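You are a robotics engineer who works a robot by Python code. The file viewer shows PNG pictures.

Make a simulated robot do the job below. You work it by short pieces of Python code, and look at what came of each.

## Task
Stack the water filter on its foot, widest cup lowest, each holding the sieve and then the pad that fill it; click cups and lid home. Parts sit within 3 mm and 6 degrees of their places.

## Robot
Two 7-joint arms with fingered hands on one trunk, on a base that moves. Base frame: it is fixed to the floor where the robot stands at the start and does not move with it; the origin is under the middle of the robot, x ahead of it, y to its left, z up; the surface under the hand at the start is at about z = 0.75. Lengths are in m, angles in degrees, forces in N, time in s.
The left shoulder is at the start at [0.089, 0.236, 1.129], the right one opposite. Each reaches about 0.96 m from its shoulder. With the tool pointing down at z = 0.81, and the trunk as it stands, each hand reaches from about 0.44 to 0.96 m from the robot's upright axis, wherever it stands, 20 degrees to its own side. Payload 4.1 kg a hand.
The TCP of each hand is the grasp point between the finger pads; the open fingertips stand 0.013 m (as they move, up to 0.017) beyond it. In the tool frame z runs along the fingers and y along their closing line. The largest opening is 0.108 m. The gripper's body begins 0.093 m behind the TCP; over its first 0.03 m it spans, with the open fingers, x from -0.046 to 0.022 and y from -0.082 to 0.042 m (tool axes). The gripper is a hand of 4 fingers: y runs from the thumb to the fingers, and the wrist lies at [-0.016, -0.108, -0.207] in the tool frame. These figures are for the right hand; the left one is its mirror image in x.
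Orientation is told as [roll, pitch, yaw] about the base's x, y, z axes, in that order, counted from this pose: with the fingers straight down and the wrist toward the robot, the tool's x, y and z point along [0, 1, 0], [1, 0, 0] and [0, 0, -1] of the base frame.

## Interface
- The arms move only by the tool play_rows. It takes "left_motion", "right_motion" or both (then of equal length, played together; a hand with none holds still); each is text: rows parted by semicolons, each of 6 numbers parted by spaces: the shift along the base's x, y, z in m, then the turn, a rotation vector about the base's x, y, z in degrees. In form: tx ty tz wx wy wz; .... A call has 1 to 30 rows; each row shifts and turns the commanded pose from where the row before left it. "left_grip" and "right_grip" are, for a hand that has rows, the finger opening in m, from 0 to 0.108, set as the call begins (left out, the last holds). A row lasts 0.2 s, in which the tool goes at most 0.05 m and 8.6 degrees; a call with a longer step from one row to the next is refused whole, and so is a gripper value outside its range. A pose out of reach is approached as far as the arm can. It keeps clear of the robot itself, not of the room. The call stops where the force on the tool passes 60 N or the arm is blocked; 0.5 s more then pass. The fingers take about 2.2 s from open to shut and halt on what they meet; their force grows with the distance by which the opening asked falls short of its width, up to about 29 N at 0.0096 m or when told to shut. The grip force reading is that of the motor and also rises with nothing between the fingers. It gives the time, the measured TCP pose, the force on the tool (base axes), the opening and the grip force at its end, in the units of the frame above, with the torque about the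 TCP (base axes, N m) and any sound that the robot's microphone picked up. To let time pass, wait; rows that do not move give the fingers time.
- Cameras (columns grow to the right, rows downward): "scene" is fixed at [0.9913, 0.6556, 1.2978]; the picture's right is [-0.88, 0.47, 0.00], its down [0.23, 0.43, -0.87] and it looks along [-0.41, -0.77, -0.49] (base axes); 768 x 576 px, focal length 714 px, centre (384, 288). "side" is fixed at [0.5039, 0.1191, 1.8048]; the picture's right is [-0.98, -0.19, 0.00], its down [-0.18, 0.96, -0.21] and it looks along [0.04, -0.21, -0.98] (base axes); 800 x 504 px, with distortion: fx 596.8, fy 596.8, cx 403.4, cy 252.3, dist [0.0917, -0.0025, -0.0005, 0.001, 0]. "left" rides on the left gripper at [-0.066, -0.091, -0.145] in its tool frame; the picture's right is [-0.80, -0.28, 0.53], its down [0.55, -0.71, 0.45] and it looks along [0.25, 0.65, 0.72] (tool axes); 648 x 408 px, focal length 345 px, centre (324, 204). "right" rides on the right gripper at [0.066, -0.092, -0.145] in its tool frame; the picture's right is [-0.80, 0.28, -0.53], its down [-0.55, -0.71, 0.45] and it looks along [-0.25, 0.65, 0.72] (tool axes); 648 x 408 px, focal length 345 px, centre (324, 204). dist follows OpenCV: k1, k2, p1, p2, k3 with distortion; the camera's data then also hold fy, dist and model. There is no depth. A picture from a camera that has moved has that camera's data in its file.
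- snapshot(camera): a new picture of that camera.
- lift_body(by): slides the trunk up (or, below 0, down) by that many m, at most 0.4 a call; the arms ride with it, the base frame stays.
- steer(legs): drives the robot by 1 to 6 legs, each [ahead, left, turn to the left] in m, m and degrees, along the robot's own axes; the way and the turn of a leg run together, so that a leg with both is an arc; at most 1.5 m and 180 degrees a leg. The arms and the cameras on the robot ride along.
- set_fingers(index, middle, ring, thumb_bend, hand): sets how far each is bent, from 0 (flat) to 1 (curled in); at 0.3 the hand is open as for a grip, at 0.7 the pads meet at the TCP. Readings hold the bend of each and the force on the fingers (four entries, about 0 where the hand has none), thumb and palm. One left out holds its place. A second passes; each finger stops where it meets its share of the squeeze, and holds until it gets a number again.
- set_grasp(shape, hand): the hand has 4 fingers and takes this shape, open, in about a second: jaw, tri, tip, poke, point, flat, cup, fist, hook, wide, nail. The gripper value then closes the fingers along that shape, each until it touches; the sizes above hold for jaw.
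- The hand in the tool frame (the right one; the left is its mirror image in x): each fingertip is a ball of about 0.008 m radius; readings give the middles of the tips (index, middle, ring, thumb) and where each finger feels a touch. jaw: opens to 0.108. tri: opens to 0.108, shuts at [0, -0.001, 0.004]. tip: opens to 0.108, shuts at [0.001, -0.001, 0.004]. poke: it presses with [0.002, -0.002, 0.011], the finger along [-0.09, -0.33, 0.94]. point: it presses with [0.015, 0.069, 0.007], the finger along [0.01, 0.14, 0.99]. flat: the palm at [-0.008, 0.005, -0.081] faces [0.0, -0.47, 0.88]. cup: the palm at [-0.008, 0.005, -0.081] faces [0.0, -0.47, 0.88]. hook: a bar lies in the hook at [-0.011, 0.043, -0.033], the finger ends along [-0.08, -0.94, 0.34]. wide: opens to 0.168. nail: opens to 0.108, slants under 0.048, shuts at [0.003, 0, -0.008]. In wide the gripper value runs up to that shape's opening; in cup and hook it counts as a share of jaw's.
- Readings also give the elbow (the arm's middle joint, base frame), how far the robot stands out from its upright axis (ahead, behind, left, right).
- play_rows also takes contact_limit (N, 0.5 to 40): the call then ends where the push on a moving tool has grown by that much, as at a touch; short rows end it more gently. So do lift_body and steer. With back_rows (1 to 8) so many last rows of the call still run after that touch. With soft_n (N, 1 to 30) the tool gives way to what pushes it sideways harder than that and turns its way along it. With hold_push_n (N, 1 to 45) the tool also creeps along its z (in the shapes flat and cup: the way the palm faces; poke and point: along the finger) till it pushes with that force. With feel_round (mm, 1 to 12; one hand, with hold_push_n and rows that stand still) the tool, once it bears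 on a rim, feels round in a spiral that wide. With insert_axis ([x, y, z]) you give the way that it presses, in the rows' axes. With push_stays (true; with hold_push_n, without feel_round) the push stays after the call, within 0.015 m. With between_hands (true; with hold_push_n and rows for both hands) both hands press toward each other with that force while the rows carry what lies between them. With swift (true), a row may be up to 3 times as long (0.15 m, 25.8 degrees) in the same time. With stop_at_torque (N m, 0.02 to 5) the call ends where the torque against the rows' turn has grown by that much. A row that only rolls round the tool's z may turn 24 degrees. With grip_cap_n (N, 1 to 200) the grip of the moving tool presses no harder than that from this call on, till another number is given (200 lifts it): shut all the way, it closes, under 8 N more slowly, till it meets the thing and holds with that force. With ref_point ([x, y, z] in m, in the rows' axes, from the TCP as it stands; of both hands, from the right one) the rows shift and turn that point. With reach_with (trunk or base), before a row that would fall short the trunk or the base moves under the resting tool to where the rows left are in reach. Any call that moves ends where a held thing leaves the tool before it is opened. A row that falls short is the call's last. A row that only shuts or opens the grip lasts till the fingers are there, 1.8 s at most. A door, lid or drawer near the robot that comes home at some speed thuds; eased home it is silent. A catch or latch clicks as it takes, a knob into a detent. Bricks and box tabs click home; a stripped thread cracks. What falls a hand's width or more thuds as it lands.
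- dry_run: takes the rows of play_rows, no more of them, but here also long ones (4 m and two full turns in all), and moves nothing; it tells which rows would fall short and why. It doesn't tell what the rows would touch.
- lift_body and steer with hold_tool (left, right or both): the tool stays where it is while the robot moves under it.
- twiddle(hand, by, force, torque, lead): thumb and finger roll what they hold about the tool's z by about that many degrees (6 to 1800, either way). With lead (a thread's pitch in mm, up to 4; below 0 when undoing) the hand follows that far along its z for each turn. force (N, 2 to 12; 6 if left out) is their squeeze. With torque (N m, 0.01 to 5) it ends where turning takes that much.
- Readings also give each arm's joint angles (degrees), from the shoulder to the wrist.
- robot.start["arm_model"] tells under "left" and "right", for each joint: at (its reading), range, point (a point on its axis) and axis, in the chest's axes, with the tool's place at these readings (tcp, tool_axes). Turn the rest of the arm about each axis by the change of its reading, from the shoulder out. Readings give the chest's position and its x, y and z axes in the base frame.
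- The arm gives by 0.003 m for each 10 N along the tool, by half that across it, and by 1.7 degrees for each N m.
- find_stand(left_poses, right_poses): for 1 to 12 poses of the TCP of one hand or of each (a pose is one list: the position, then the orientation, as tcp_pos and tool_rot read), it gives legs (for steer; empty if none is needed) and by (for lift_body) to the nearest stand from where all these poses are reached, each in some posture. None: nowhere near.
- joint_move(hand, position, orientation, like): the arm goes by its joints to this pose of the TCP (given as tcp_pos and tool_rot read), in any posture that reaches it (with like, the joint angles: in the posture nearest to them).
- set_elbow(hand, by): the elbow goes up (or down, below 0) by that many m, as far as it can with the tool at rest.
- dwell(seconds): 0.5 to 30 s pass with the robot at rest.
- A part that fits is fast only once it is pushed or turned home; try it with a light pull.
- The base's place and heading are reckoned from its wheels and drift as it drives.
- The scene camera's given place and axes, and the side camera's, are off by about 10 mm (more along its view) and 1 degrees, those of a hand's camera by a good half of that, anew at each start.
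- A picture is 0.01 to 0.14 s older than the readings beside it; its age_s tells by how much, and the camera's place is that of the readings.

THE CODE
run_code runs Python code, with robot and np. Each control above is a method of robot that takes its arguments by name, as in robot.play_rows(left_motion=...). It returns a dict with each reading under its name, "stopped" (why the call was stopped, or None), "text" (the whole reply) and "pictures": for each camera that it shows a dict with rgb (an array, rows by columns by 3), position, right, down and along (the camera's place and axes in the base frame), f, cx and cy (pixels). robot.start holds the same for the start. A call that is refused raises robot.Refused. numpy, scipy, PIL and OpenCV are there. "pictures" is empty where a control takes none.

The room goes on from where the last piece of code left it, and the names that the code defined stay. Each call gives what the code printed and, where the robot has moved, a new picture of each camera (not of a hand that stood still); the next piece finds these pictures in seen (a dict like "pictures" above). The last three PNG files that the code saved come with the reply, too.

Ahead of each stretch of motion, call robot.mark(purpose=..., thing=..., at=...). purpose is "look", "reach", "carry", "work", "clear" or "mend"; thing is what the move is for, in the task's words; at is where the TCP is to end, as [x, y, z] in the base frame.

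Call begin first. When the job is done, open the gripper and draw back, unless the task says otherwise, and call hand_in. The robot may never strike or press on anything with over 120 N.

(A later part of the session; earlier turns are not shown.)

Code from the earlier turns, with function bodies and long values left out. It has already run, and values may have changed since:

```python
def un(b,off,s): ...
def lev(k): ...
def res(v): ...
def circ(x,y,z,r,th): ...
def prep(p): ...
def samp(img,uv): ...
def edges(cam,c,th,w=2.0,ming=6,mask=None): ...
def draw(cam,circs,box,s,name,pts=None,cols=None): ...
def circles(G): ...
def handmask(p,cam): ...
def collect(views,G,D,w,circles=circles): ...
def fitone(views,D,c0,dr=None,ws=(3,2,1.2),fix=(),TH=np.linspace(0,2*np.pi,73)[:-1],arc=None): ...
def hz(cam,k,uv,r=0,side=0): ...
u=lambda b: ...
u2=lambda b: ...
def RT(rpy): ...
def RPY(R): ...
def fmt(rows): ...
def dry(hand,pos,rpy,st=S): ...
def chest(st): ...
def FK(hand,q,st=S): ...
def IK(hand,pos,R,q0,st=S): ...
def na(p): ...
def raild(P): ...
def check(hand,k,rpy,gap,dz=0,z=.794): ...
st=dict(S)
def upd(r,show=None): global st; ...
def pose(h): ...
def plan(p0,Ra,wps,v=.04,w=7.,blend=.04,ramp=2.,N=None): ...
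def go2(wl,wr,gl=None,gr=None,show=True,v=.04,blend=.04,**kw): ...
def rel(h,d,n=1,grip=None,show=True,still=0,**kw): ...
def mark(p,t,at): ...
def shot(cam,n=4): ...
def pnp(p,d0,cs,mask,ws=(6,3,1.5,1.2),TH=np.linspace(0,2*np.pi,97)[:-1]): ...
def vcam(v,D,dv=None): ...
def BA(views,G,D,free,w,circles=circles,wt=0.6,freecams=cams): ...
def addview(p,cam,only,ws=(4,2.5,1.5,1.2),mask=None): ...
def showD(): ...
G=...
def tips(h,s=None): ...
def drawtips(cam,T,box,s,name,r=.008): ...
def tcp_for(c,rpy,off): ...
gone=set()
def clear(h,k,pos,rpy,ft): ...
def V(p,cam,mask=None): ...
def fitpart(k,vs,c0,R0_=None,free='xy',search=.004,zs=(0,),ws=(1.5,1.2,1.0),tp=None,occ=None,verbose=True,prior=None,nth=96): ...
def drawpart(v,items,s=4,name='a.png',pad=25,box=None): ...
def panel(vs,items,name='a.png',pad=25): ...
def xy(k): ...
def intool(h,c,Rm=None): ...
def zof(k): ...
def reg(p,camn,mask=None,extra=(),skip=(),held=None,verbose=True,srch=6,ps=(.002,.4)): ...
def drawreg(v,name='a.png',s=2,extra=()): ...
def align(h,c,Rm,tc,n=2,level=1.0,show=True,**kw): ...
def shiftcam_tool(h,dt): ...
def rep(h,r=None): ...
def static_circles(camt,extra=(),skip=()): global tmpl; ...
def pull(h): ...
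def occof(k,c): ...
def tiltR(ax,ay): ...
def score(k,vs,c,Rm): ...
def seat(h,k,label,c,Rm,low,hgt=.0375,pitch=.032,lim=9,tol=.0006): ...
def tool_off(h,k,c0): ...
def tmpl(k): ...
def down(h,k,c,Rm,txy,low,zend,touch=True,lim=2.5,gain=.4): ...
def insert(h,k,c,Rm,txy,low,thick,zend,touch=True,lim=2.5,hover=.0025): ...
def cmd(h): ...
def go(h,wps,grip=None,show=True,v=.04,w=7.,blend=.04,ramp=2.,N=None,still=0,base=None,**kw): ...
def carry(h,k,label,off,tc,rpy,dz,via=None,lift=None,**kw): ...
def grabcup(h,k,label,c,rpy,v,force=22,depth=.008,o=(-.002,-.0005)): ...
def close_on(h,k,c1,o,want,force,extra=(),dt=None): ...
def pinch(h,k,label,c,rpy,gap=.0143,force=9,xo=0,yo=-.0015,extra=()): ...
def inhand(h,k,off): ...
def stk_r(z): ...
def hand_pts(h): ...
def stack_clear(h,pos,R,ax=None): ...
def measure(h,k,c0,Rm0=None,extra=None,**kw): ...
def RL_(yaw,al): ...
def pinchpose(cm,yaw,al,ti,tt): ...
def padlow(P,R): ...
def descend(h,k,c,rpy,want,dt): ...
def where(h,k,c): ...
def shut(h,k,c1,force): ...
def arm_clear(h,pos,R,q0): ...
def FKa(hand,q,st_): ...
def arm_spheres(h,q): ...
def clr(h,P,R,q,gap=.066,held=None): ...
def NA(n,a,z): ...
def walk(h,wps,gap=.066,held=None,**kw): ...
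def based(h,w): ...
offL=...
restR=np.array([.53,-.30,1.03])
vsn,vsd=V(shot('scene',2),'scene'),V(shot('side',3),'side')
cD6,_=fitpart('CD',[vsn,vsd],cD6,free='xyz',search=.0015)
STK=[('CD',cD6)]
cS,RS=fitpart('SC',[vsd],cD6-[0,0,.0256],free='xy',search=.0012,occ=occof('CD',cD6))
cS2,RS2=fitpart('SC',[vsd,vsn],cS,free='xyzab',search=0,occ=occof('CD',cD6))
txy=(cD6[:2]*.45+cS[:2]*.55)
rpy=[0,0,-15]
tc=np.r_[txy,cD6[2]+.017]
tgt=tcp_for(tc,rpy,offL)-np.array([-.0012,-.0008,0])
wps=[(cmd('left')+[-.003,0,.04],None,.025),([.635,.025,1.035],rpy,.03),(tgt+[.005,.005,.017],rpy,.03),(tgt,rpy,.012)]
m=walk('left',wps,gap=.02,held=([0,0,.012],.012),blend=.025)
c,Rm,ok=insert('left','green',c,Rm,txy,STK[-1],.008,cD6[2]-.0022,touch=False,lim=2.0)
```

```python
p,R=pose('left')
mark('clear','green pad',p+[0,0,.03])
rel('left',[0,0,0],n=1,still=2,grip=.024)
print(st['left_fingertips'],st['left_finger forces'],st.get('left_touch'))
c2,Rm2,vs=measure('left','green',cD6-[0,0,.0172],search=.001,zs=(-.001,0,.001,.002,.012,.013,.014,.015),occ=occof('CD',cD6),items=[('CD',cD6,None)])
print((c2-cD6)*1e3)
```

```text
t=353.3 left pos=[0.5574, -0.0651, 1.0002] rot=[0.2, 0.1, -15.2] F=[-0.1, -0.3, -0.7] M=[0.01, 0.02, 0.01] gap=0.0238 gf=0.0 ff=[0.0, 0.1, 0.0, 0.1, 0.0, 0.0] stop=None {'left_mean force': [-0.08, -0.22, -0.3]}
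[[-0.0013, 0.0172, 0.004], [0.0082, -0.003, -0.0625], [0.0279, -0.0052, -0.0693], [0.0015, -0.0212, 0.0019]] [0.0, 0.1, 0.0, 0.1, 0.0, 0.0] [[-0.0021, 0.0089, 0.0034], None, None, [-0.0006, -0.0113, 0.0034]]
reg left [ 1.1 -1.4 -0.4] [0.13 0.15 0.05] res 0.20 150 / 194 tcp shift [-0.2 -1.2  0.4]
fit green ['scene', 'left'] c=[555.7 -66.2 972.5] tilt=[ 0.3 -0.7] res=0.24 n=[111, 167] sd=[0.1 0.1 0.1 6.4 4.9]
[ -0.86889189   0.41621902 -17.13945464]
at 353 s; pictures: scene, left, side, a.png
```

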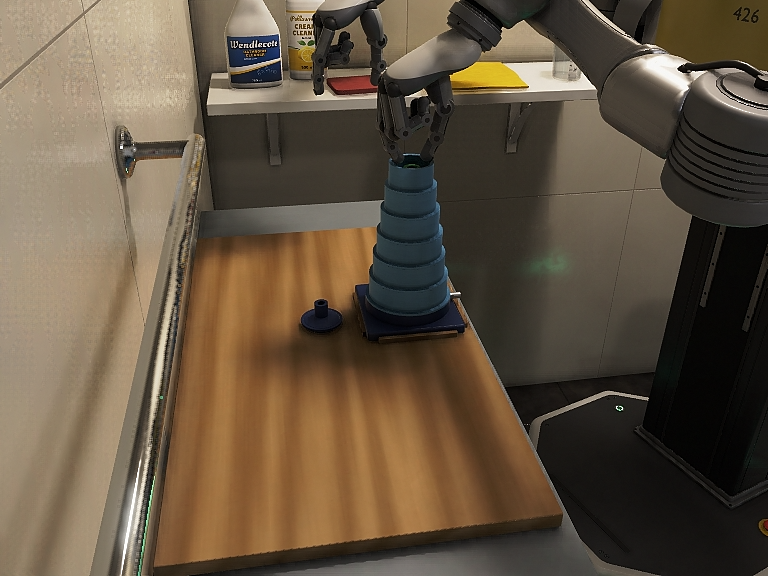

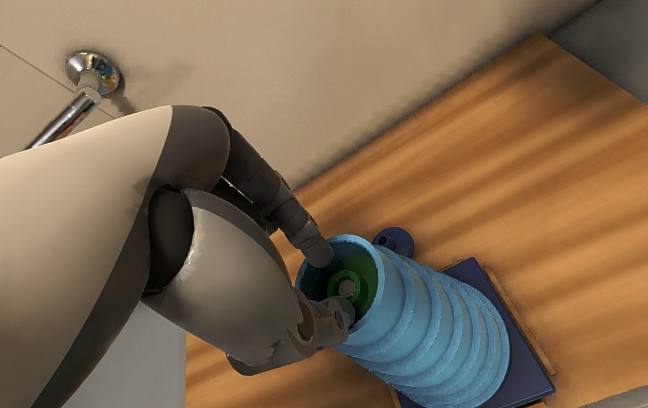

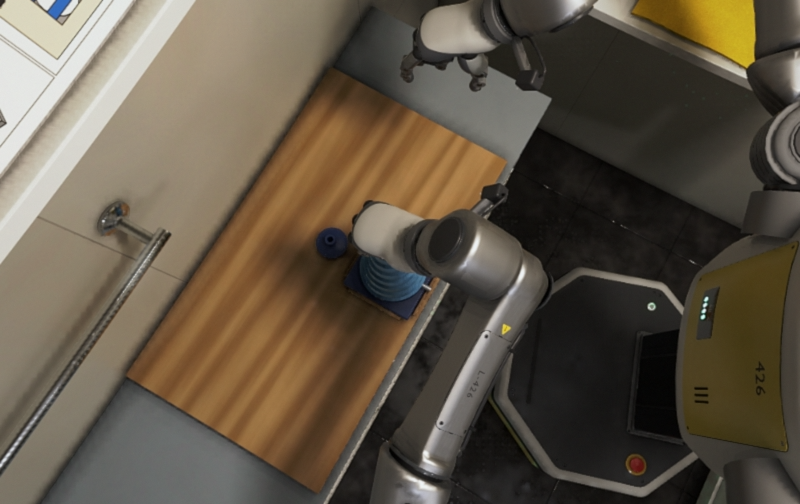

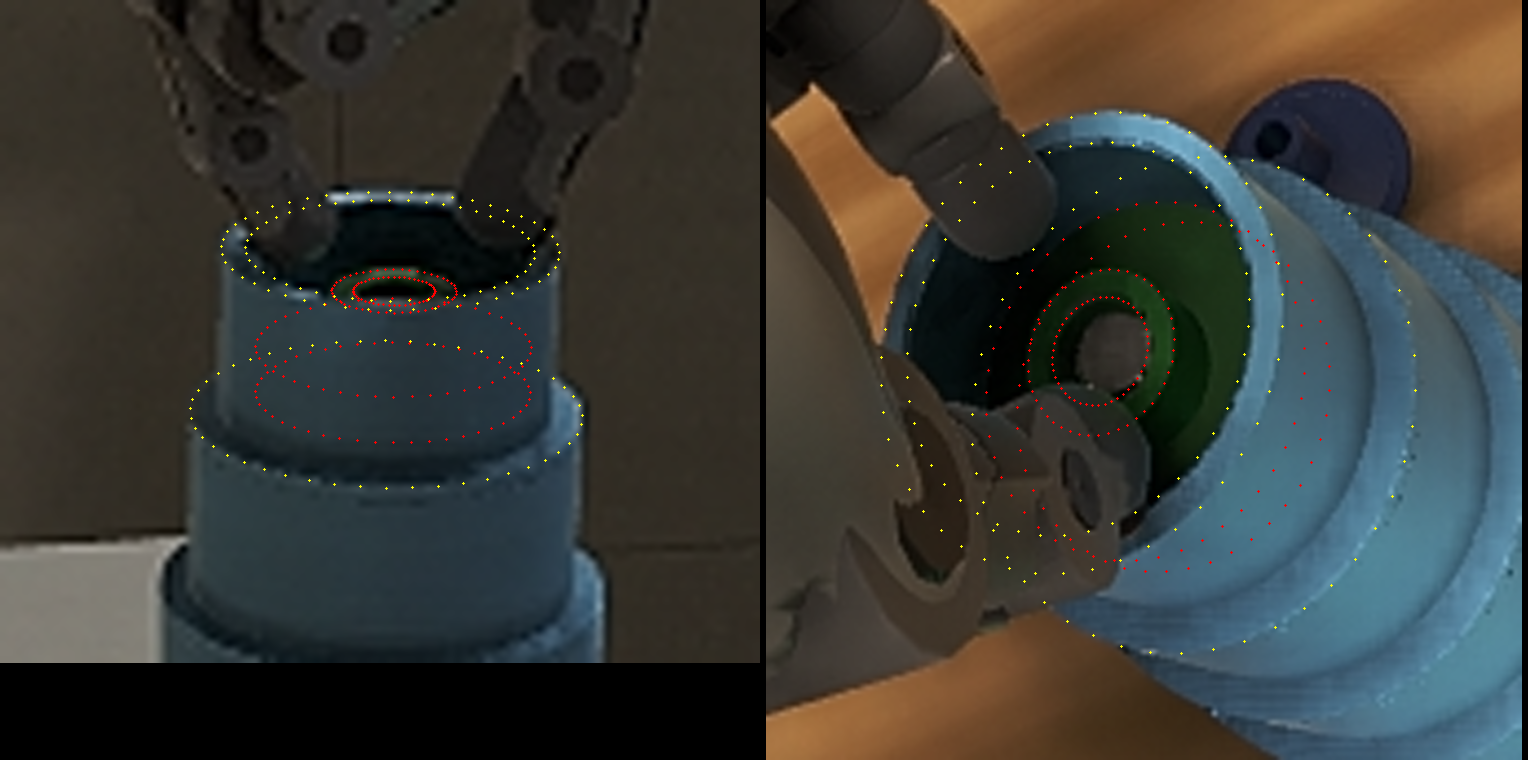

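```python
print(tmpl('lid'),G['zl'])
vsn,vsd=V(shot('scene',3),'scene'),V(shot('side',2),'side')
cL,_=fitpart('lid',[vsn,vsd],np.r_[xy('lid'),G['zl']],search=.002)
panel([vsn,vsd,vs[1]],[('lid',cL,None)])
for yaw in(-70,-80,-90,-100,-110):
    rpy=[0,0,yaw]; g=tcp_for(cL,rpy,[.0003,-.001,.020])
    for dz in(0,.045,.1):
        q,e,ds,i,dr,dw=clr('left',g+[0,0,dz],RT(rpy),[73,20,-66,65,56,-55,0],gap=.034); print(yaw,dz,'ik %.1f'%e,np.round(q),'stack',round(ds*1e3),i,'rail',round(dr*1e3),'wall',round(dw*1e3))
```

```text
([(0, 0.028), (0.0253, 0.009), (0.0253, 0.0049)], [(0.005, 0.009, 0, 0.0253)]) 0.7786397907444106
fit lid ['scene', 'side'] c=[674.4 -93.8 778.6] tilt=[0. 0.] res=0.12 n=[254, 278] sd=[0.1 0.1]
-70 0 ik 0.0 [ 65.  23. -63.  84.  69. -57.  -2.] stack -17 12 rail 113 wall 124
-70 0.045 ik 0.0 [ 68.  24. -61.  87.  71. -60.   0.] stack -10 12 rail 99 wall 124
-70 0.1 ik 0.0 [ 72.  26. -58.  88.  74. -64.   2.] stack 31 12 rail 99 wall 124
-80 0 ik 0.0 [ 66.  21. -60.  79.  78. -59. -17.] stack 2 12 rail 99 wall 126
-80 0.045 ik 0.0 [ 69.  23. -58.  82.  79. -62. -15.] stack 9 12 rail 83 wall 126
-80 0.1 ik 0.0 [ 73.  24. -56.  84.  82. -66. -13.] stack 39 12 rail 82 wall 126
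-90 0 ik 0.0 [ 67.  19. -56.  74.  84. -65. -33.] stack 21 12 rail 85 wall 129
-90 0.045 ik 0.0 [ 69.  20. -55.  76.  85. -68. -30.] stack 28 12 rail 66 wall 129
-90 0.1 ik 0.0 [ 73.  22. -52.  78.  88. -71. -27.] stack 51 12 rail 64 wall 129
-100 0 ik 0.0 [ 68.  15. -53.  67.  88. -71. -47.] stack 39 22 rail 72 wall 121
-100 0.045 ik 0.0 [ 70.  17. -51.  70.  90. -74. -43.] stack 47 12 rail 50 wall 120
-100 0.1 ik 0.0 [ 74.  19. -49.  72.  92. -77. -40.] stack 63 22 rail 46 wall 119
-110 0 ik 0.0 [ 70.  12. -50.  59.  91. -78. -60.] stack 35 22 rail 60 wall 104
-110 0.045 ik 0.0 [ 72.  14. -48.  62.  93. -81. -56.] stack 50 22 rail 34 wall 103
-110 0.1 ik 0.0 [ 75.  15. -46.  64.  95. -84. -53.] stack 58 22 rail 28 wall 102
at 353 s; pictures: none, as the robot has not moved
```

```python
rpy=[0,0,-100]; wantD=np.array([.0003,-.0010,.020]); gD=tcp_for(cL,rpy,wantD)
wps=[(cmd('left')+[.002,0,.035],None,.02),([.665,-.088,1.01],[0,0,-72]),(gD+[.003,0,.11],rpy),(gD+[0,0,.04],rpy,.025)]
m=walk('left',wps,gap=.034,w=8,blend=.025)
if m[1]>.025:
    mark('reach','lid',gD)
    go('left',[(wps[0][0]-[.002,0,.02],None,.01)],ramp=1.) if False else None
    rows=plan(cmd('left'),pose('left')[1],wps,w=8,blend=.025); print(np.round(rows[:4]*[1e3,1e3,1e3,1,1,1],1))
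```

```text
[0.549 0.118 1.005] ik 0.0 stack 2 22 rail 203 wall 246
[0.55  0.118 1.02 ] ik 0.0 stack 17 22 rail 203 wall 246
[0.56 0.12 1.03] ik 0.0 stack 28 26 rail 195 wall 235
[0.572 0.121 1.03 ] ik 0.0 stack 28 26 rail 184 wall 221
[0.587 0.123 1.026] ik 0.0 stack 24 26 rail 172 wall 205
[0.602 0.125 1.023] ik 0.0 stack 23 26 rail 160 wall 190
[0.617 0.126 1.019] ik 0.0 stack 30 26 rail 148 wall 174
[0.632 0.128 1.016] ik 0.0 stack 42 26 rail 138 wall 160
[0.646 0.129 1.011] ik 0.0 stack 56 26 rail 130 wall 147
[0.657 0.13  1.   ] ik 0.0 stack 67 26 rail 121 wall 137
[0.663 0.13  0.973] ik 0.0 stack 68 20 rail 106 wall 133
[0.667 0.129 0.944] ik 0.0 stack 71 20 rail 80 wall 131
[0.67  0.129 0.915] ik 0.0 stack 68 22 rail 52 wall 121
[0.67  0.128 0.888] ik 0.0 stack 61 12 rail 42 wall 118
[0.669 0.128 0.863] ik 0.0 stack 51 12 rail 44 wall 119
[0.669 0.128 0.845] ik 0.0 stack 47 12 rail 49 wall 120
[0.668 0.128 0.839] ik 0.0 stack 46 12 rail 52 wall 120
[[ 0.3  0.   5.   0.   0.   0. ]
 [ 1.  -0.  14.9  0.   0.   0. ]
 [10.1 -2.  10.5 -0.   0.  -3.4]
 [11.8 -2.5 -0.4 -0.   0.  -8. ]]
at 353 s; pictures: scene, side
```

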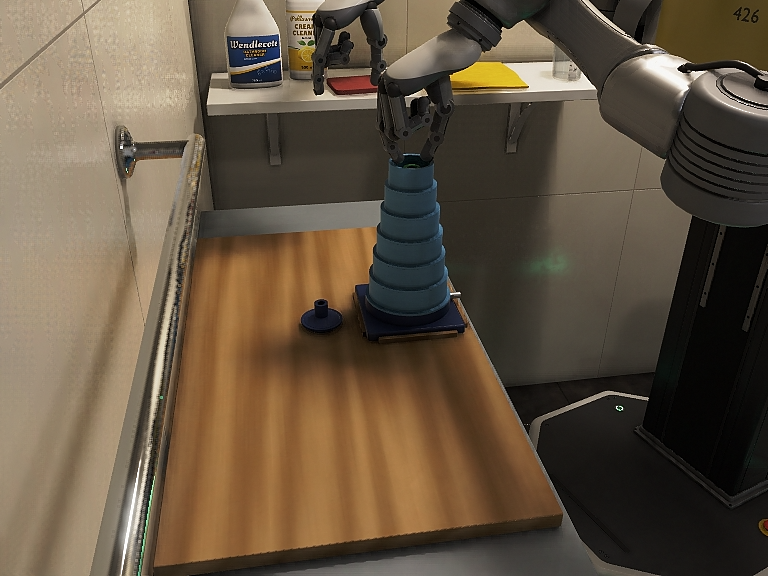

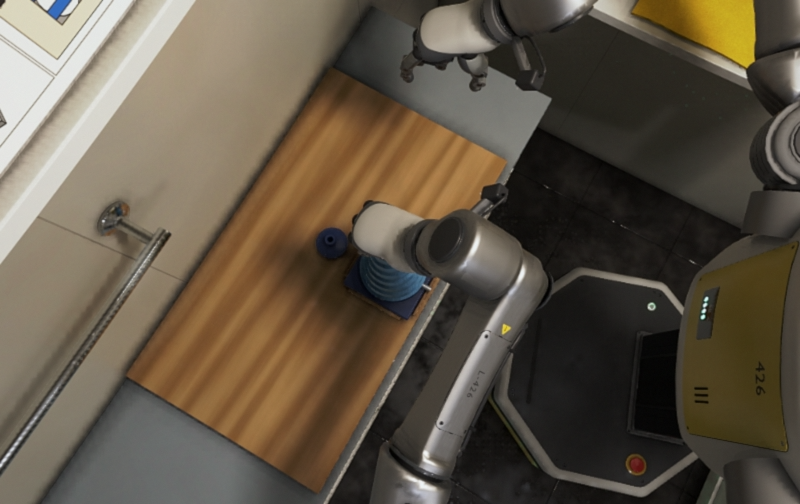

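```python
mark('reach','lid',gD)
go('left',wps,w=8,blend=.025)
print(st['left_joint angles'],st['left_fingertips'])
ph=shot('left',3); vl=V(ph,'left'); c1,_=fitpart('lid',[vl],cL,search=.004)
dtL=np.r_[(cL-c1)[:2],0]; p,R=pose('left'); print(dtL*1e3,R.T@(c1-p)*1e3)
print(clr('left',gD,RT(rpy),st['left_joint angles'],gap=.034))
vsn,vsd=V(shot('scene',3),'scene'),V(shot('side',2),'side')
cD6,_=fitpart('CD',[vsn,vsd],cD6,free='xyz',search=.0015); STK=[('CD',cD6)]
cg,Rg=fitpart('green',[vsn,vsd],cD6-[0,0,.0173],free='xyzab',search=.001,occ=occof('CD',cD6)); print((cg-cD6)*1e3)
panel([vsn,vl],[('lid',c1,None)])
```

```text
t=357.5 left pos=[0.6734, -0.0938, 0.8392] rot=[-0.2, 0.0, -99.9] F=[-0.8, 0.6, -0.3] M=[0.0, 0.02, 0.0] gap=0.0245 gf=0.0 ff=[0.0, 0.0, 0.0, 0.0, 0.1, 0.0] stop=None 
[71.7, 19.1, -55.3, 71.1, 93.0, -70.8, -42.6] [[0.0003, 0.0199, 0.004], [0.0089, -0.0043, -0.052], [0.0275, -0.0067, -0.0593], [0.0011, -0.0199, 0.003]]
fit lid ['left'] c=[675.  -91.5 778.6] tilt=[0. 0.] res=0.28 n=[194] sd=[0.1 0.1]
[-0.69707909 -2.28350698  0.        ] [ 1.437836   -2.55529965 60.5555592 ]
(array([ 69.43381113,  16.90575784, -56.56873608,  67.07896233,
        91.95176314, -68.69195149, -46.56526657]), np.float64(0.001533189459150557), np.float64(0.03915160847016736), 22, np.float64(0.0719599303564514), np.float64(0.12120862842169548))
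fit CD ['scene', 'side'] c=[556.7 -66.7 989.5] tilt=[0. 0.] res=0.13 n=[95, 235] sd=[0.1 0.1 0.1]
fit green ['scene', 'side'] c=[556.6 -67.3 968.2] tilt=[1.4 0.8] res=0.23 n=[4, 192] sd=[ 0.3  0.3  0.6 21.3 30.8]
[ -0.05192829  -0.56548383 -21.30462398]
at 358 s; pictures: scene, left, side, a.png
```

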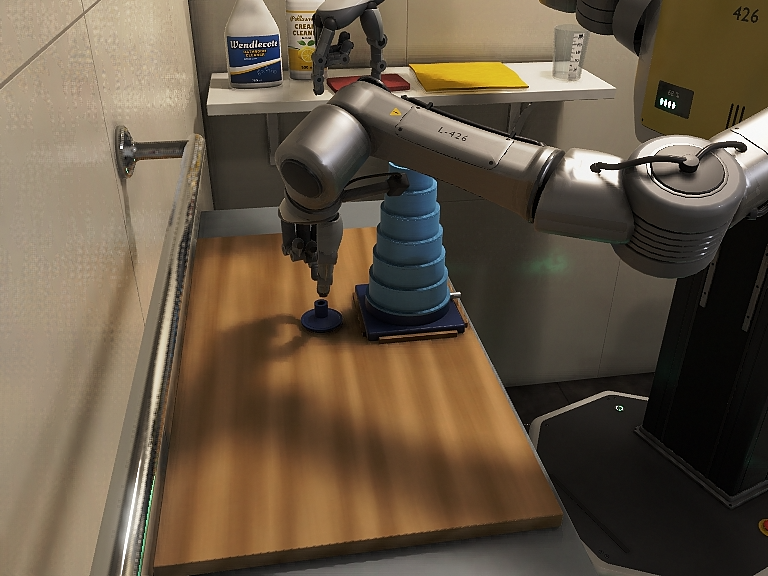

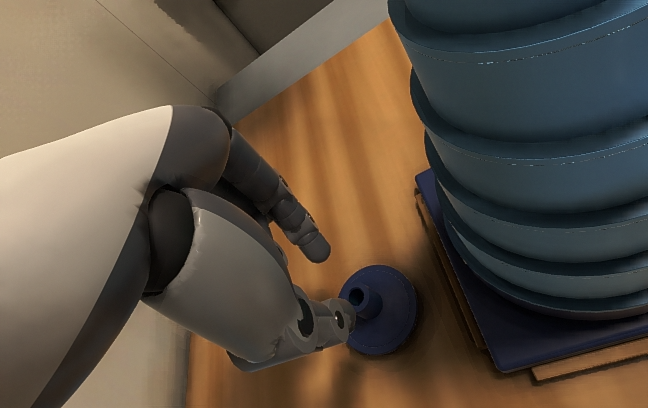

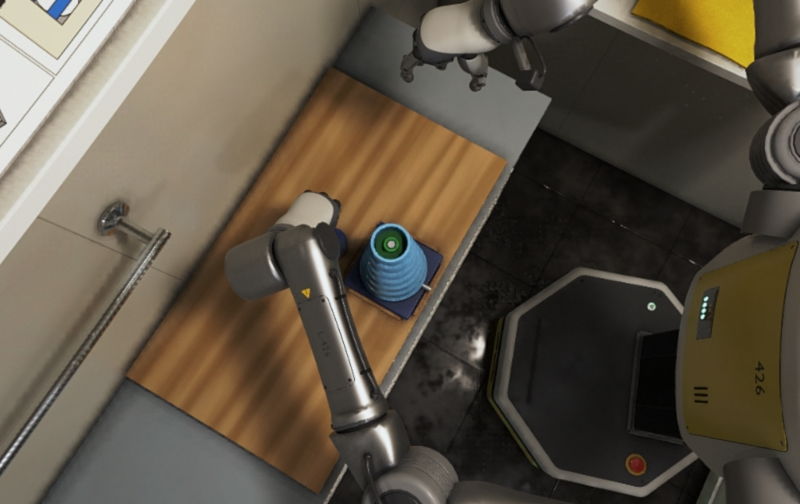

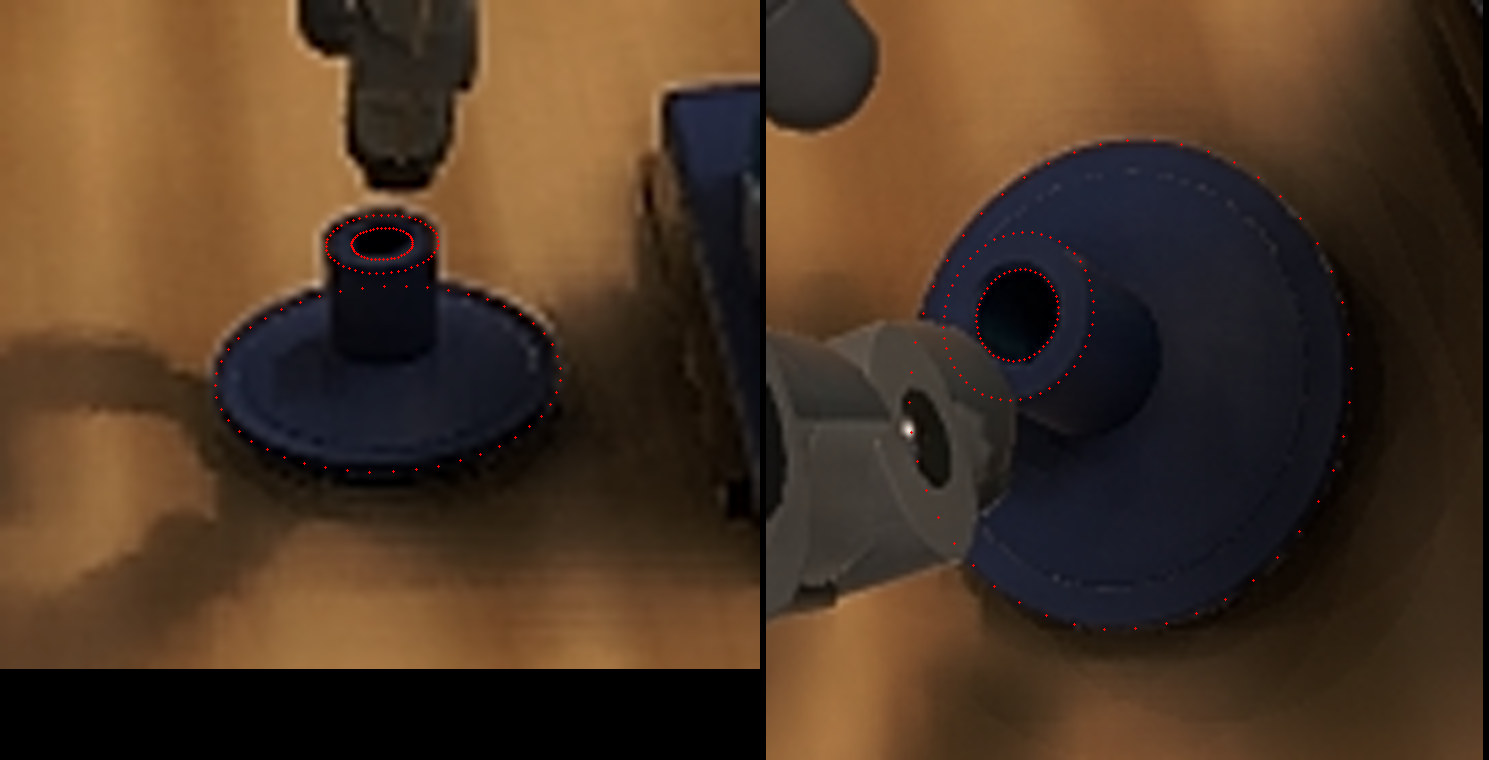

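```python
wantD=np.array([.0002,-.0008,.0188])
g=tcp_for(cL,rpy,wantD); act=pose('left')[0]+dtL; cm=cmd('left'); print('  actual-cmd',np.round((act-cm)*1e3,1))
go('left',[(g+[0,0,.006],rpy,.014),(g,rpy,.005)],blend=.002,ramp=1.5,base=cm+.35*(act-cm),grip=.032)
def where2(h,k,c):
    v=V(shot(h,3),h); c1,_=fitpart(k,[v],c,search=.004); p,R=pose(h); o=R.T@(c1-p)
    print('  in tool',np.round(o*1e3,1),'tips',st[h+'_fingertips'],st[h+'_finger forces']); return o,c1
o,c1=where2('left','lid',cL)
cs_,_=fitpart('lid',[V(shot('scene',2),'scene')],cL,search=.001)
if abs(o[0]-wantD[0])<.0011:
    rel('left',[0,0,0],n=1,still=7,grip=0.0,grip_cap_n=11); print(st.get('left_touch'))
    offL,c1=where2('left','lid',c1)
```

```text
actual-cmd [-0.7 -1.7  0.3]
t=359.0 left pos=[0.6763, -0.0947, 0.7984] rot=[-0.2, 0.0, -100.0] F=[0.0, -0.2, 0.1] M=[0.02, -0.01, -0.02] gap=0.0309 gf=0.1 ff=[0.0, 0.0, 0.0, 0.0, 0.0, 0.1] stop=None 
fit lid ['left'] c=[675.1 -93.6 778.6] tilt=[0. 0.] res=0.22 n=[188] sd=[0. 0.]
  in tool [-1.3 -0.9 19.8] tips [[0.0007, 0.0228, 0.0036], [0.0089, -0.0043, -0.052], [0.0275, -0.0067, -0.0593], [0.002, -0.0246, 0.0026]] [0.0, 0.0, 0.0, 0.0, 0.0, 0.1]
fit lid ['scene'] c=[674.6 -94.  778.6] tilt=[0. 0.] res=0.22 n=[178] sd=[0.1 0.2]
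at 359 s; pictures: scene, left, side
```

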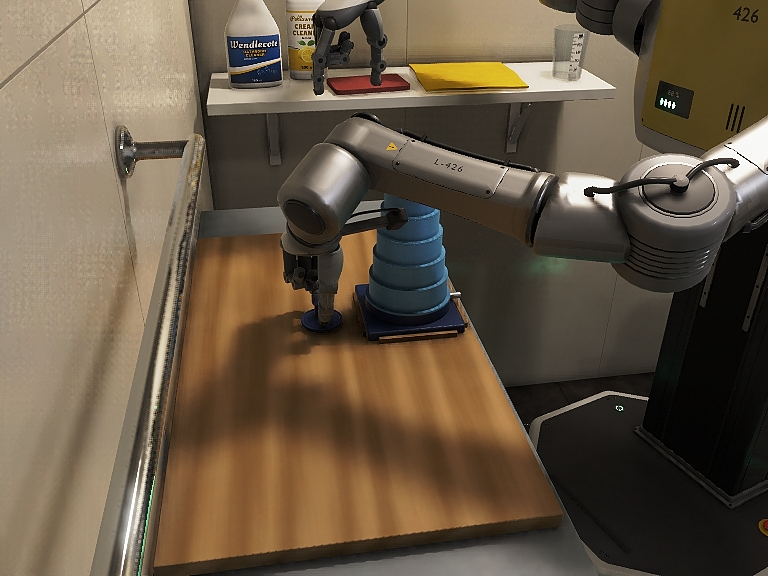

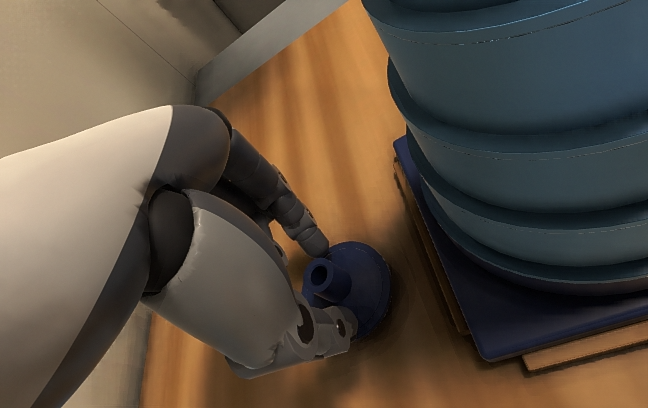

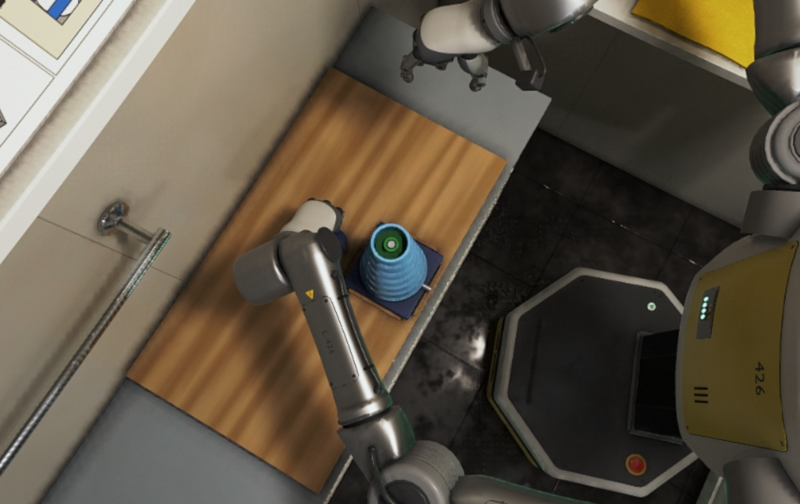

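```python
p,R=pose('left'); print('pose-cmd in tool',R.T@(p-cmd('left'))*1e3)
rel('left',R@np.array([-.0014,0,.0008]),n=2)
o,c1=where2('left','lid',c1)
if abs(o[0]-wantD[0])<.0011:
    rel('left',[0,0,0],n=1,still=7,grip=0.0,grip_cap_n=11); print(st.get('left_touch'))
    offL,c1=where2('left','lid',c1)
```

```text
pose-cmd in tool [ 2.01823198 -0.1830401  -1.67736167]
t=359.7 left pos=[0.6742, -0.0943, 0.7973] rot=[-0.2, 0.0, -99.9] F=[-0.5, 0.1, 0.5] M=[-0.02, 0.0, -0.02] gap=0.0309 gf=0.0 ff=[0.0, 0.0, 0.0, 0.1, 0.1, 0.0] stop=None 
fit lid ['left'] c=[675.5 -93.5 778.6] tilt=[0. 0.] res=0.23 n=[180] sd=[0.  0.1]
  in tool [ 1.2 -1.  18.7] tips [[0.0007, 0.0228, 0.0036], [0.0089, -0.0043, -0.052], [0.0275, -0.0067, -0.0593], [0.002, -0.0246, 0.0026]] [0.0, 0.0, 0.0, 0.1, 0.1, 0.0]
t=362.6 left pos=[0.674, -0.0942, 0.7978] rot=[-0.2, 0.0, -99.9] F=[-0.2, 0.5, 0.4] M=[0.0, -0.02, -0.01] gap=0.0152 gf=5.4 ff=[4.8, 0.0, 0.0, 0.0, 4.6, 0.1] stop=None {'left_mean force': [-0.15, -0.02, 0.03]}
[[-0.0006, 0.0089, 0.0034], None, None, [0.0003, -0.0085, 0.0034]]
fit lid ['left'] c=[676.1 -94.  778.6] tilt=[0. 0.] res=0.29 n=[209] sd=[0.  0.1]
  in tool [ 2.1 -0.5 19.2] tips [[-0.0014, 0.0133, 0.0037], [0.0089, -0.0028, -0.0615], [0.0271, -0.0059, -0.0695], [-0.0002, -0.0151, 0.0031]] [4.8, 0.0, 0.0, 0.0, 4.6, 0.1]
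at 363 s; pictures: scene, left, side
```

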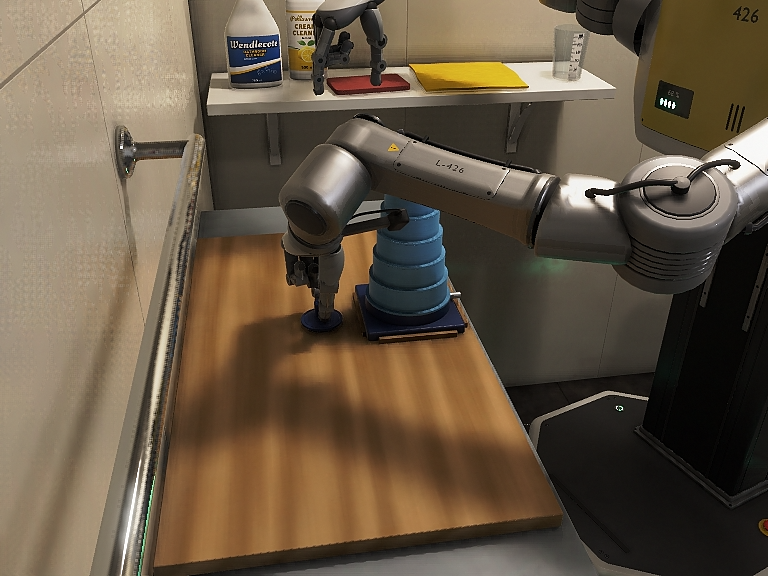

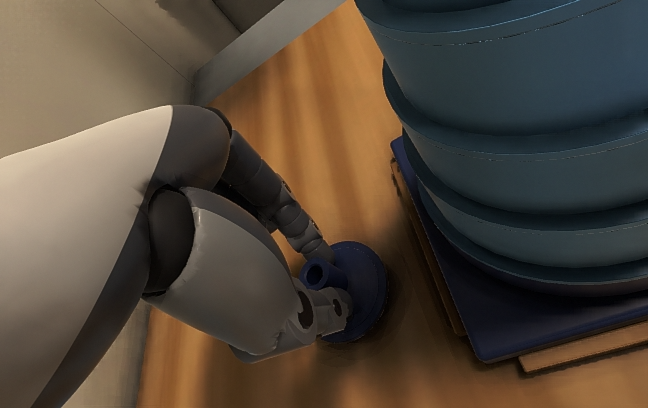

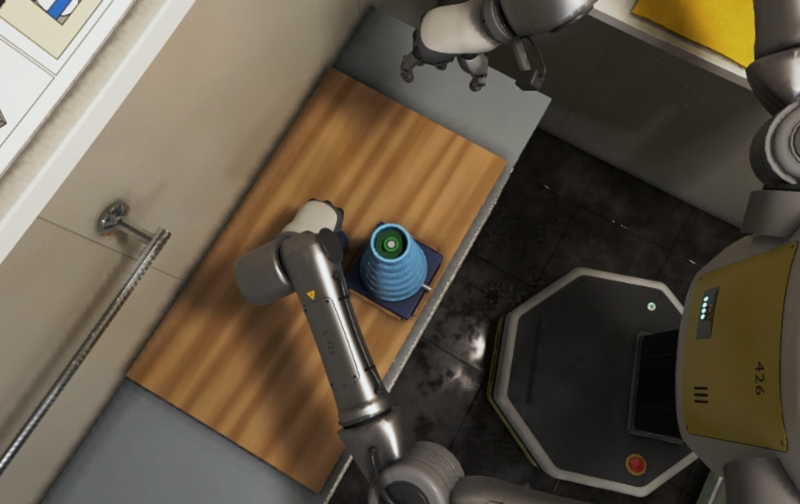

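```python
mark('mend','lid',pose('left')[0]+R@[.002,0,0])
p,R=pose('left'); print('pose-cmd in tool',R.T@(p-cmd('left'))*1e3)
upd(robot.play_rows(left_motion=fmt([np.zeros(6),np.zeros(6)]+[np.r_[R@np.array([.001,0,0]),0,0,0]]*2),left_grip=.026),'left')
o,c1=where2('left','lid',c1)
if abs(o[0]+.0001)<.0009:
    rel('left',[0,0,0],n=1,still=7,grip=0.0,grip_cap_n=11); print(st.get('left_touch'))
    offL,c1=where2('left','lid',c1)
```

```text
pose-cmd in tool [ 0.43289043 -0.28070504 -1.52933362]
t=364.9 left pos=[0.6757, -0.0946, 0.7966] rot=[-0.2, 0.0, -99.9] F=[0.3, -0.3, -0.7] M=[0.03, 0.01, -0.01] gap=0.0257 gf=0.0 ff=[0.0, 0.0, 0.0, 0.0, 0.1, 0.0] stop=None 
fit lid ['left'] c=[675.5 -93.1 778.6] tilt=[0. 0.] res=0.27 n=[208] sd=[0. 0.]
  in tool [-0.4 -1.4 18. ] tips [[0.0002, 0.0207, 0.0042], [0.0091, -0.0052, -0.0521], [0.0271, -0.0081, -0.0596], [0.001, -0.0214, 0.0025]] [0.0, 0.0, 0.0, 0.0, 0.1, 0.0]
t=367.8 left pos=[0.6752, -0.0946, 0.7962] rot=[-0.2, 0.0, -99.9] F=[0.0, 0.3, 0.4] M=[0.05, -0.01, 0.03] gap=0.0137 gf=11.4 ff=[10.1, 0.0, 0.1, 0.0, 10.1, 0.0] stop=None {'left_mean force': [0.05, -0.07, 0.07]}
[[-0.0009, 0.0076, 0.0041], None, None, [-0.0002, -0.0089, 0.0031]]
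fit lid ['left'] c=[674.5 -93.2 778.6] tilt=[0. 0.] res=0.26 n=[219] sd=[0. 0.]
  in tool [-0.9 -1.2 17.6] tips [[-0.0007, 0.0132, 0.0039], [0.009, -0.0018, -0.0631], [0.0268, -0.0042, -0.0711], [-0.0004, -0.0141, 0.0032]] [10.1, 0.0, 0.1, 0.0, 10.1, 0.0]
at 368 s; pictures: scene, side
```

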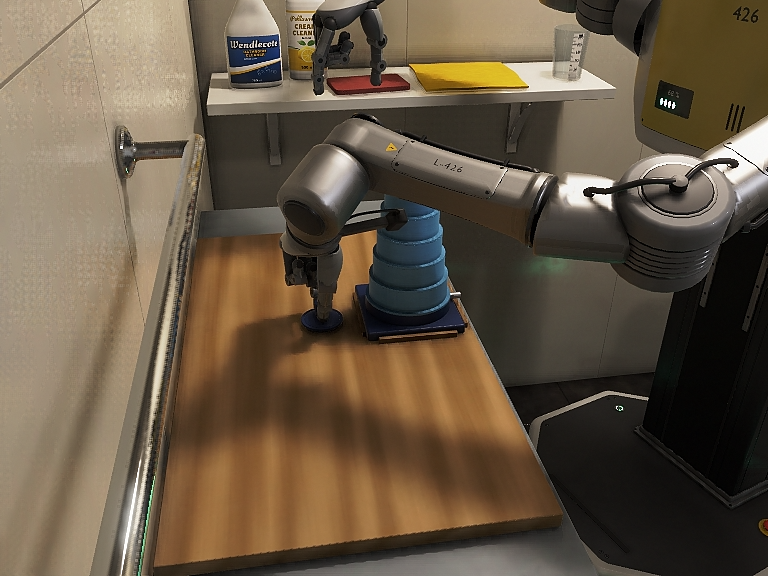

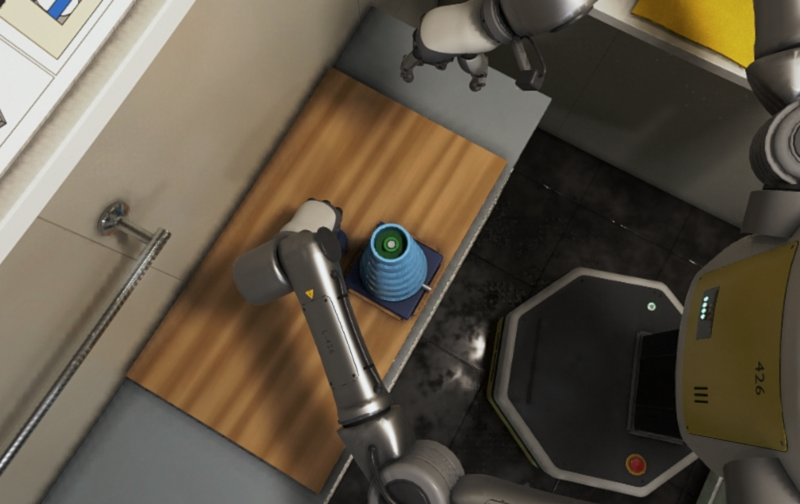

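```python
gone.add('lid')
rpy=[0,0,-25]; tc=cD6+[0,0,.018]
tgt=tcp_for(tc,rpy,offL)-np.array([-.0008,-.0008,0])
wps=[(cmd('left')+[.001,0,.11],None,.03),([.66,-.088,1.045],[0,0,-75],.03),(tgt+[.008,-.002,.017],rpy,.03),(tgt,rpy,.012)]
m=walk('left',wps,gap=.018,held=([0,0,.018],.028),blend=.03,w=7.5)
if m[1]>.025:
    mark('carry','lid',tgt-[0,0,.015])
    go('left',wps,blend=.03,w=7.5)
    c,Rm,vs=measure('left','lid',tc,search=.004,zs=(-.002,-.001,0,.001,.002),items=[('CD',cD6,None)])
    p,R=pose('left'); print((c-cD6)*1e3, st['left_finger forces'],'in tool',R.T@(c-p-vs[1].get('dtcp',0))*1e3)
```

```text
[0.67  0.128 0.804] ik 0.0 stack 23 28 rail 68 wall 119
[0.67  0.128 0.826] ik 0.0 stack 32 28 rail 56 wall 119
[0.67  0.129 0.855] ik 0.0 stack 41 28 rail 45 wall 118
[0.67  0.129 0.884] ik 0.0 stack 46 28 rail 42 wall 117
[0.669 0.129 0.914] ik 0.0 stack 49 28 rail 51 wall 121
[0.666 0.129 0.943] ik 0.0 stack 51 28 rail 74 wall 132
[0.662 0.129 0.972] ik 0.0 stack 52 28 rail 99 wall 134
[0.659 0.129 1.001] ik 0.0 stack 53 28 rail 118 wall 137
[0.653 0.129 1.029] ik 0.0 stack 52 28 rail 132 wall 142
[0.641 0.128 1.041] ik 0.0 stack 45 28 rail 141 wall 152
[0.63  0.127 1.044] ik 0.0 stack 37 28 rail 147 wall 162
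[0.616 0.125 1.044] ik 0.0 stack 26 28 rail 155 wall 176
[0.602 0.124 1.043] ik 0.0 stack 16 28 rail 164 wall 189
[0.589 0.122 1.043] ik 0.0 stack 9 28 rail 173 wall 203
[0.576 0.121 1.042] ik 0.0 stack 6 28 rail 183 wall 217
[0.566 0.12  1.041] ik 0.0 stack 5 28 rail 191 wall 227
[0.556 0.118 1.035] ik 0.0 stack -1 28 rail 200 wall 238
[0.552 0.118 1.028] ik 0.0 stack -8 28 rail 203 wall 242
[0.55  0.118 1.025] ik 0.0 stack -11 28 rail 204 wall 244
t=372.1 left pos=[0.5585, -0.0647, 1.0244] rot=[0.2, 0.2, -25.2] F=[0.0, -0.1, 0.1] M=[0.03, 0.01, 0.04] gap=0.0137 gf=11.1 ff=[10.1, 0.1, 0.1, 0.1, 10.1, 0.1] stop=None 
reg left [ 1.2 -0.7 -0.1] [-0.17  0.05 -0.02] res 0.14 61 / 78 tcp shift [-0.1 -1.5 -0. ]
fit lid ['scene', 'left'] c=[ 557.6  -66.6 1007.8] tilt=[-0.8 -1. ] res=0.22 n=[239, 181] sd=[0.1 0.1 0.1 3.2 3.4]
[ 0.87624058  0.07452769 18.28523995] [10.1, 0.1, 0.1, 0.1, 10.1, 0.1] in tool [-0.76003795 -0.57414413 16.54969185]
at 372 s; pictures: scene, left, side, a.png
```

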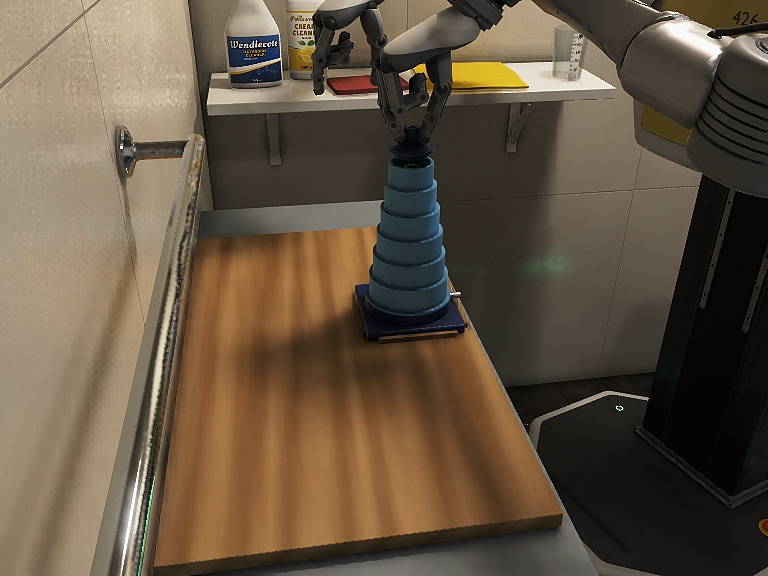

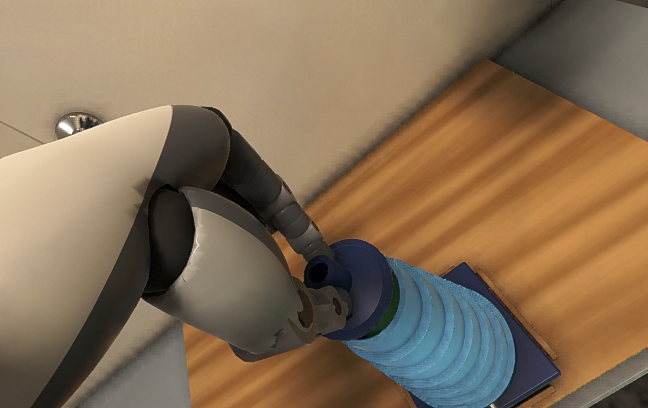

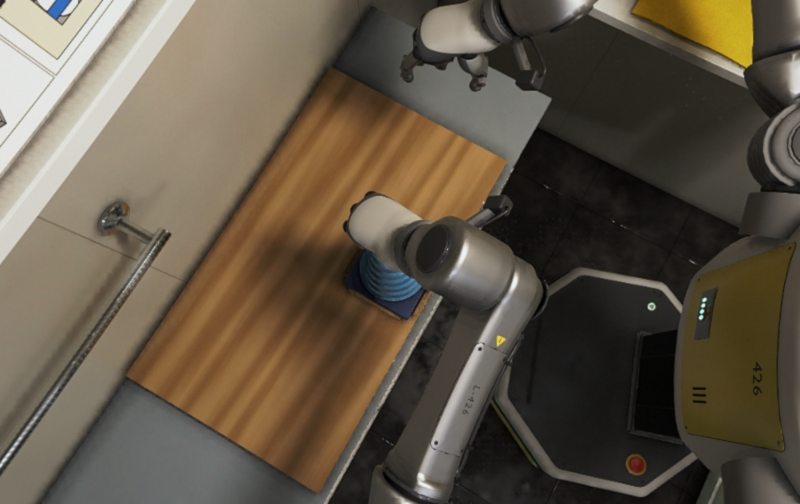

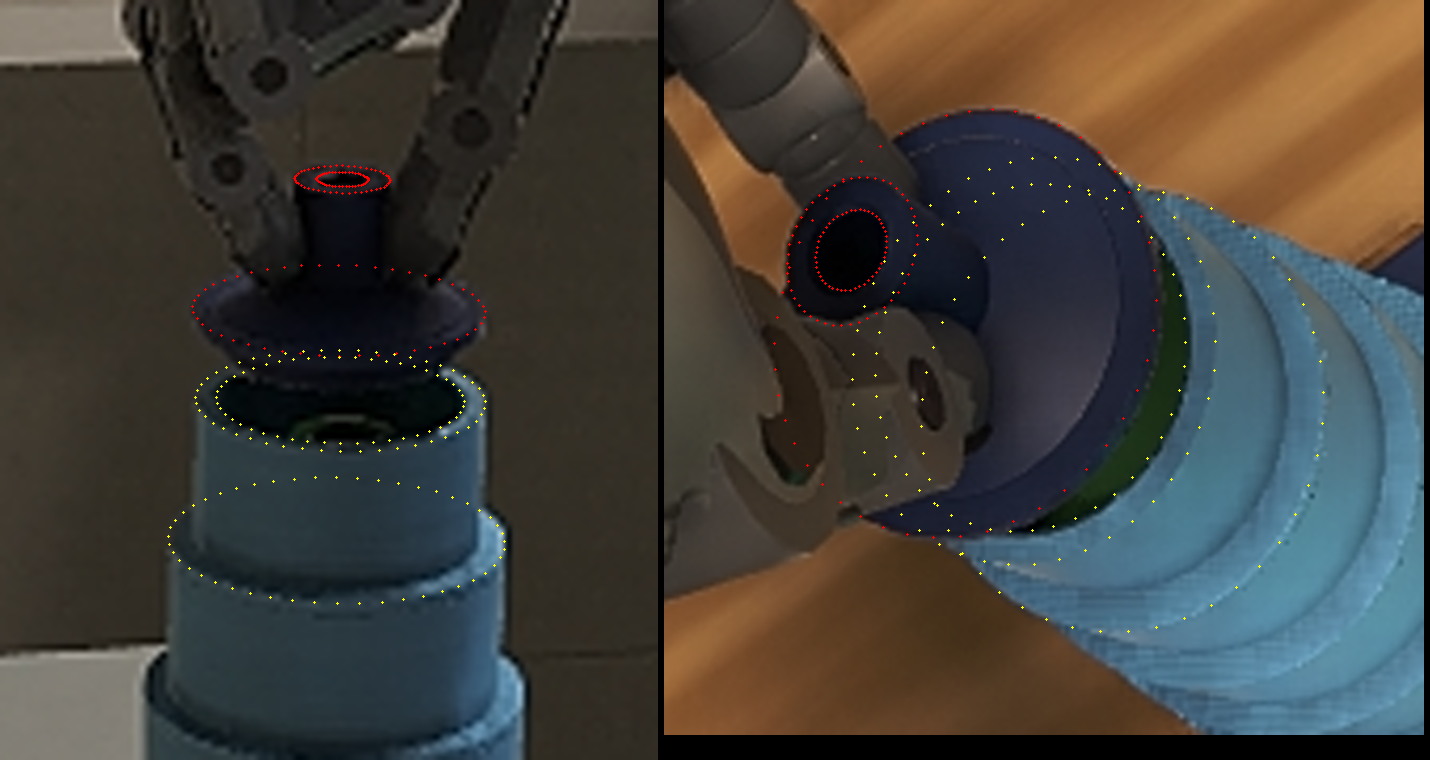

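```python
c,Rm,heard=seat('left','lid','lid',c,Rm,STK[-1],hgt=.009,pitch=.003)
print(st['left_finger forces'])
if heard and 'snap' in str(heard):
    held=pull('left')
    c,Rm,vs=measure('left','lid',c,search=.0015,items=[('CD',cD6,None)]); print((c-cD6)*1e3)
```

```text
t=373.3 left pos=[0.5584, -0.0665, 1.018] rot=[-0.7, 0.4, -25.1] F=[-0.9, -0.2, -0.6] M=[0.01, 0.0, -0.01] gap=0.0137 gf=11.6 ff=[10.0, 0.1, 0.1, 0.0, 10.1, 0.0] stop=None 
reg left [ 1.6 -0.9 -1.2] [-0.17 -0.04  0.02] res 0.22 57 / 59 tcp shift [-1.2 -2.1  0.6]
fit lid ['scene', 'left'] c=[ 556.8  -67.5 1000.9] tilt=[ 0.1 -0. ] res=0.23 n=[241, 179] sd=[0.1 0.1 0.1 3.4 3.3]
  err [ 0.1 -0.8 11.4]
t=376.0 left pos=[0.5585, -0.0656, 1.0112] rot=[-0.8, 0.1, -25.1] F=[-0.8, -0.1, 2.7] M=[-0.04, -0.03, -0.01] gap=0.0124 gf=11.1 ff=[9.6, 0.0, 0.1, 0.1, 10.2, 0.0] stop=stopped in row 11 (left hand): the force on the tool changed by as much as  
reg left [ 1.  -0.4 -1.1] [-0.01 -0.18  0.06] res 0.13 35 / 37 tcp shift [-1.5 -1.2  0.2]
fit lid ['scene', 'left'] c=[557.3 -66.9 993.6] tilt=[-0.5 -0. ] res=0.21 n=[237, 173] sd=[0.1 0.1 0.1 3.1 3.3]
  seated [ 0.6 -0.2  4. ] heard None
[9.6, 0.0, 0.1, 0.1, 10.2, 0.0]
at 376 s; pictures: scene, left, side, a.png
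```

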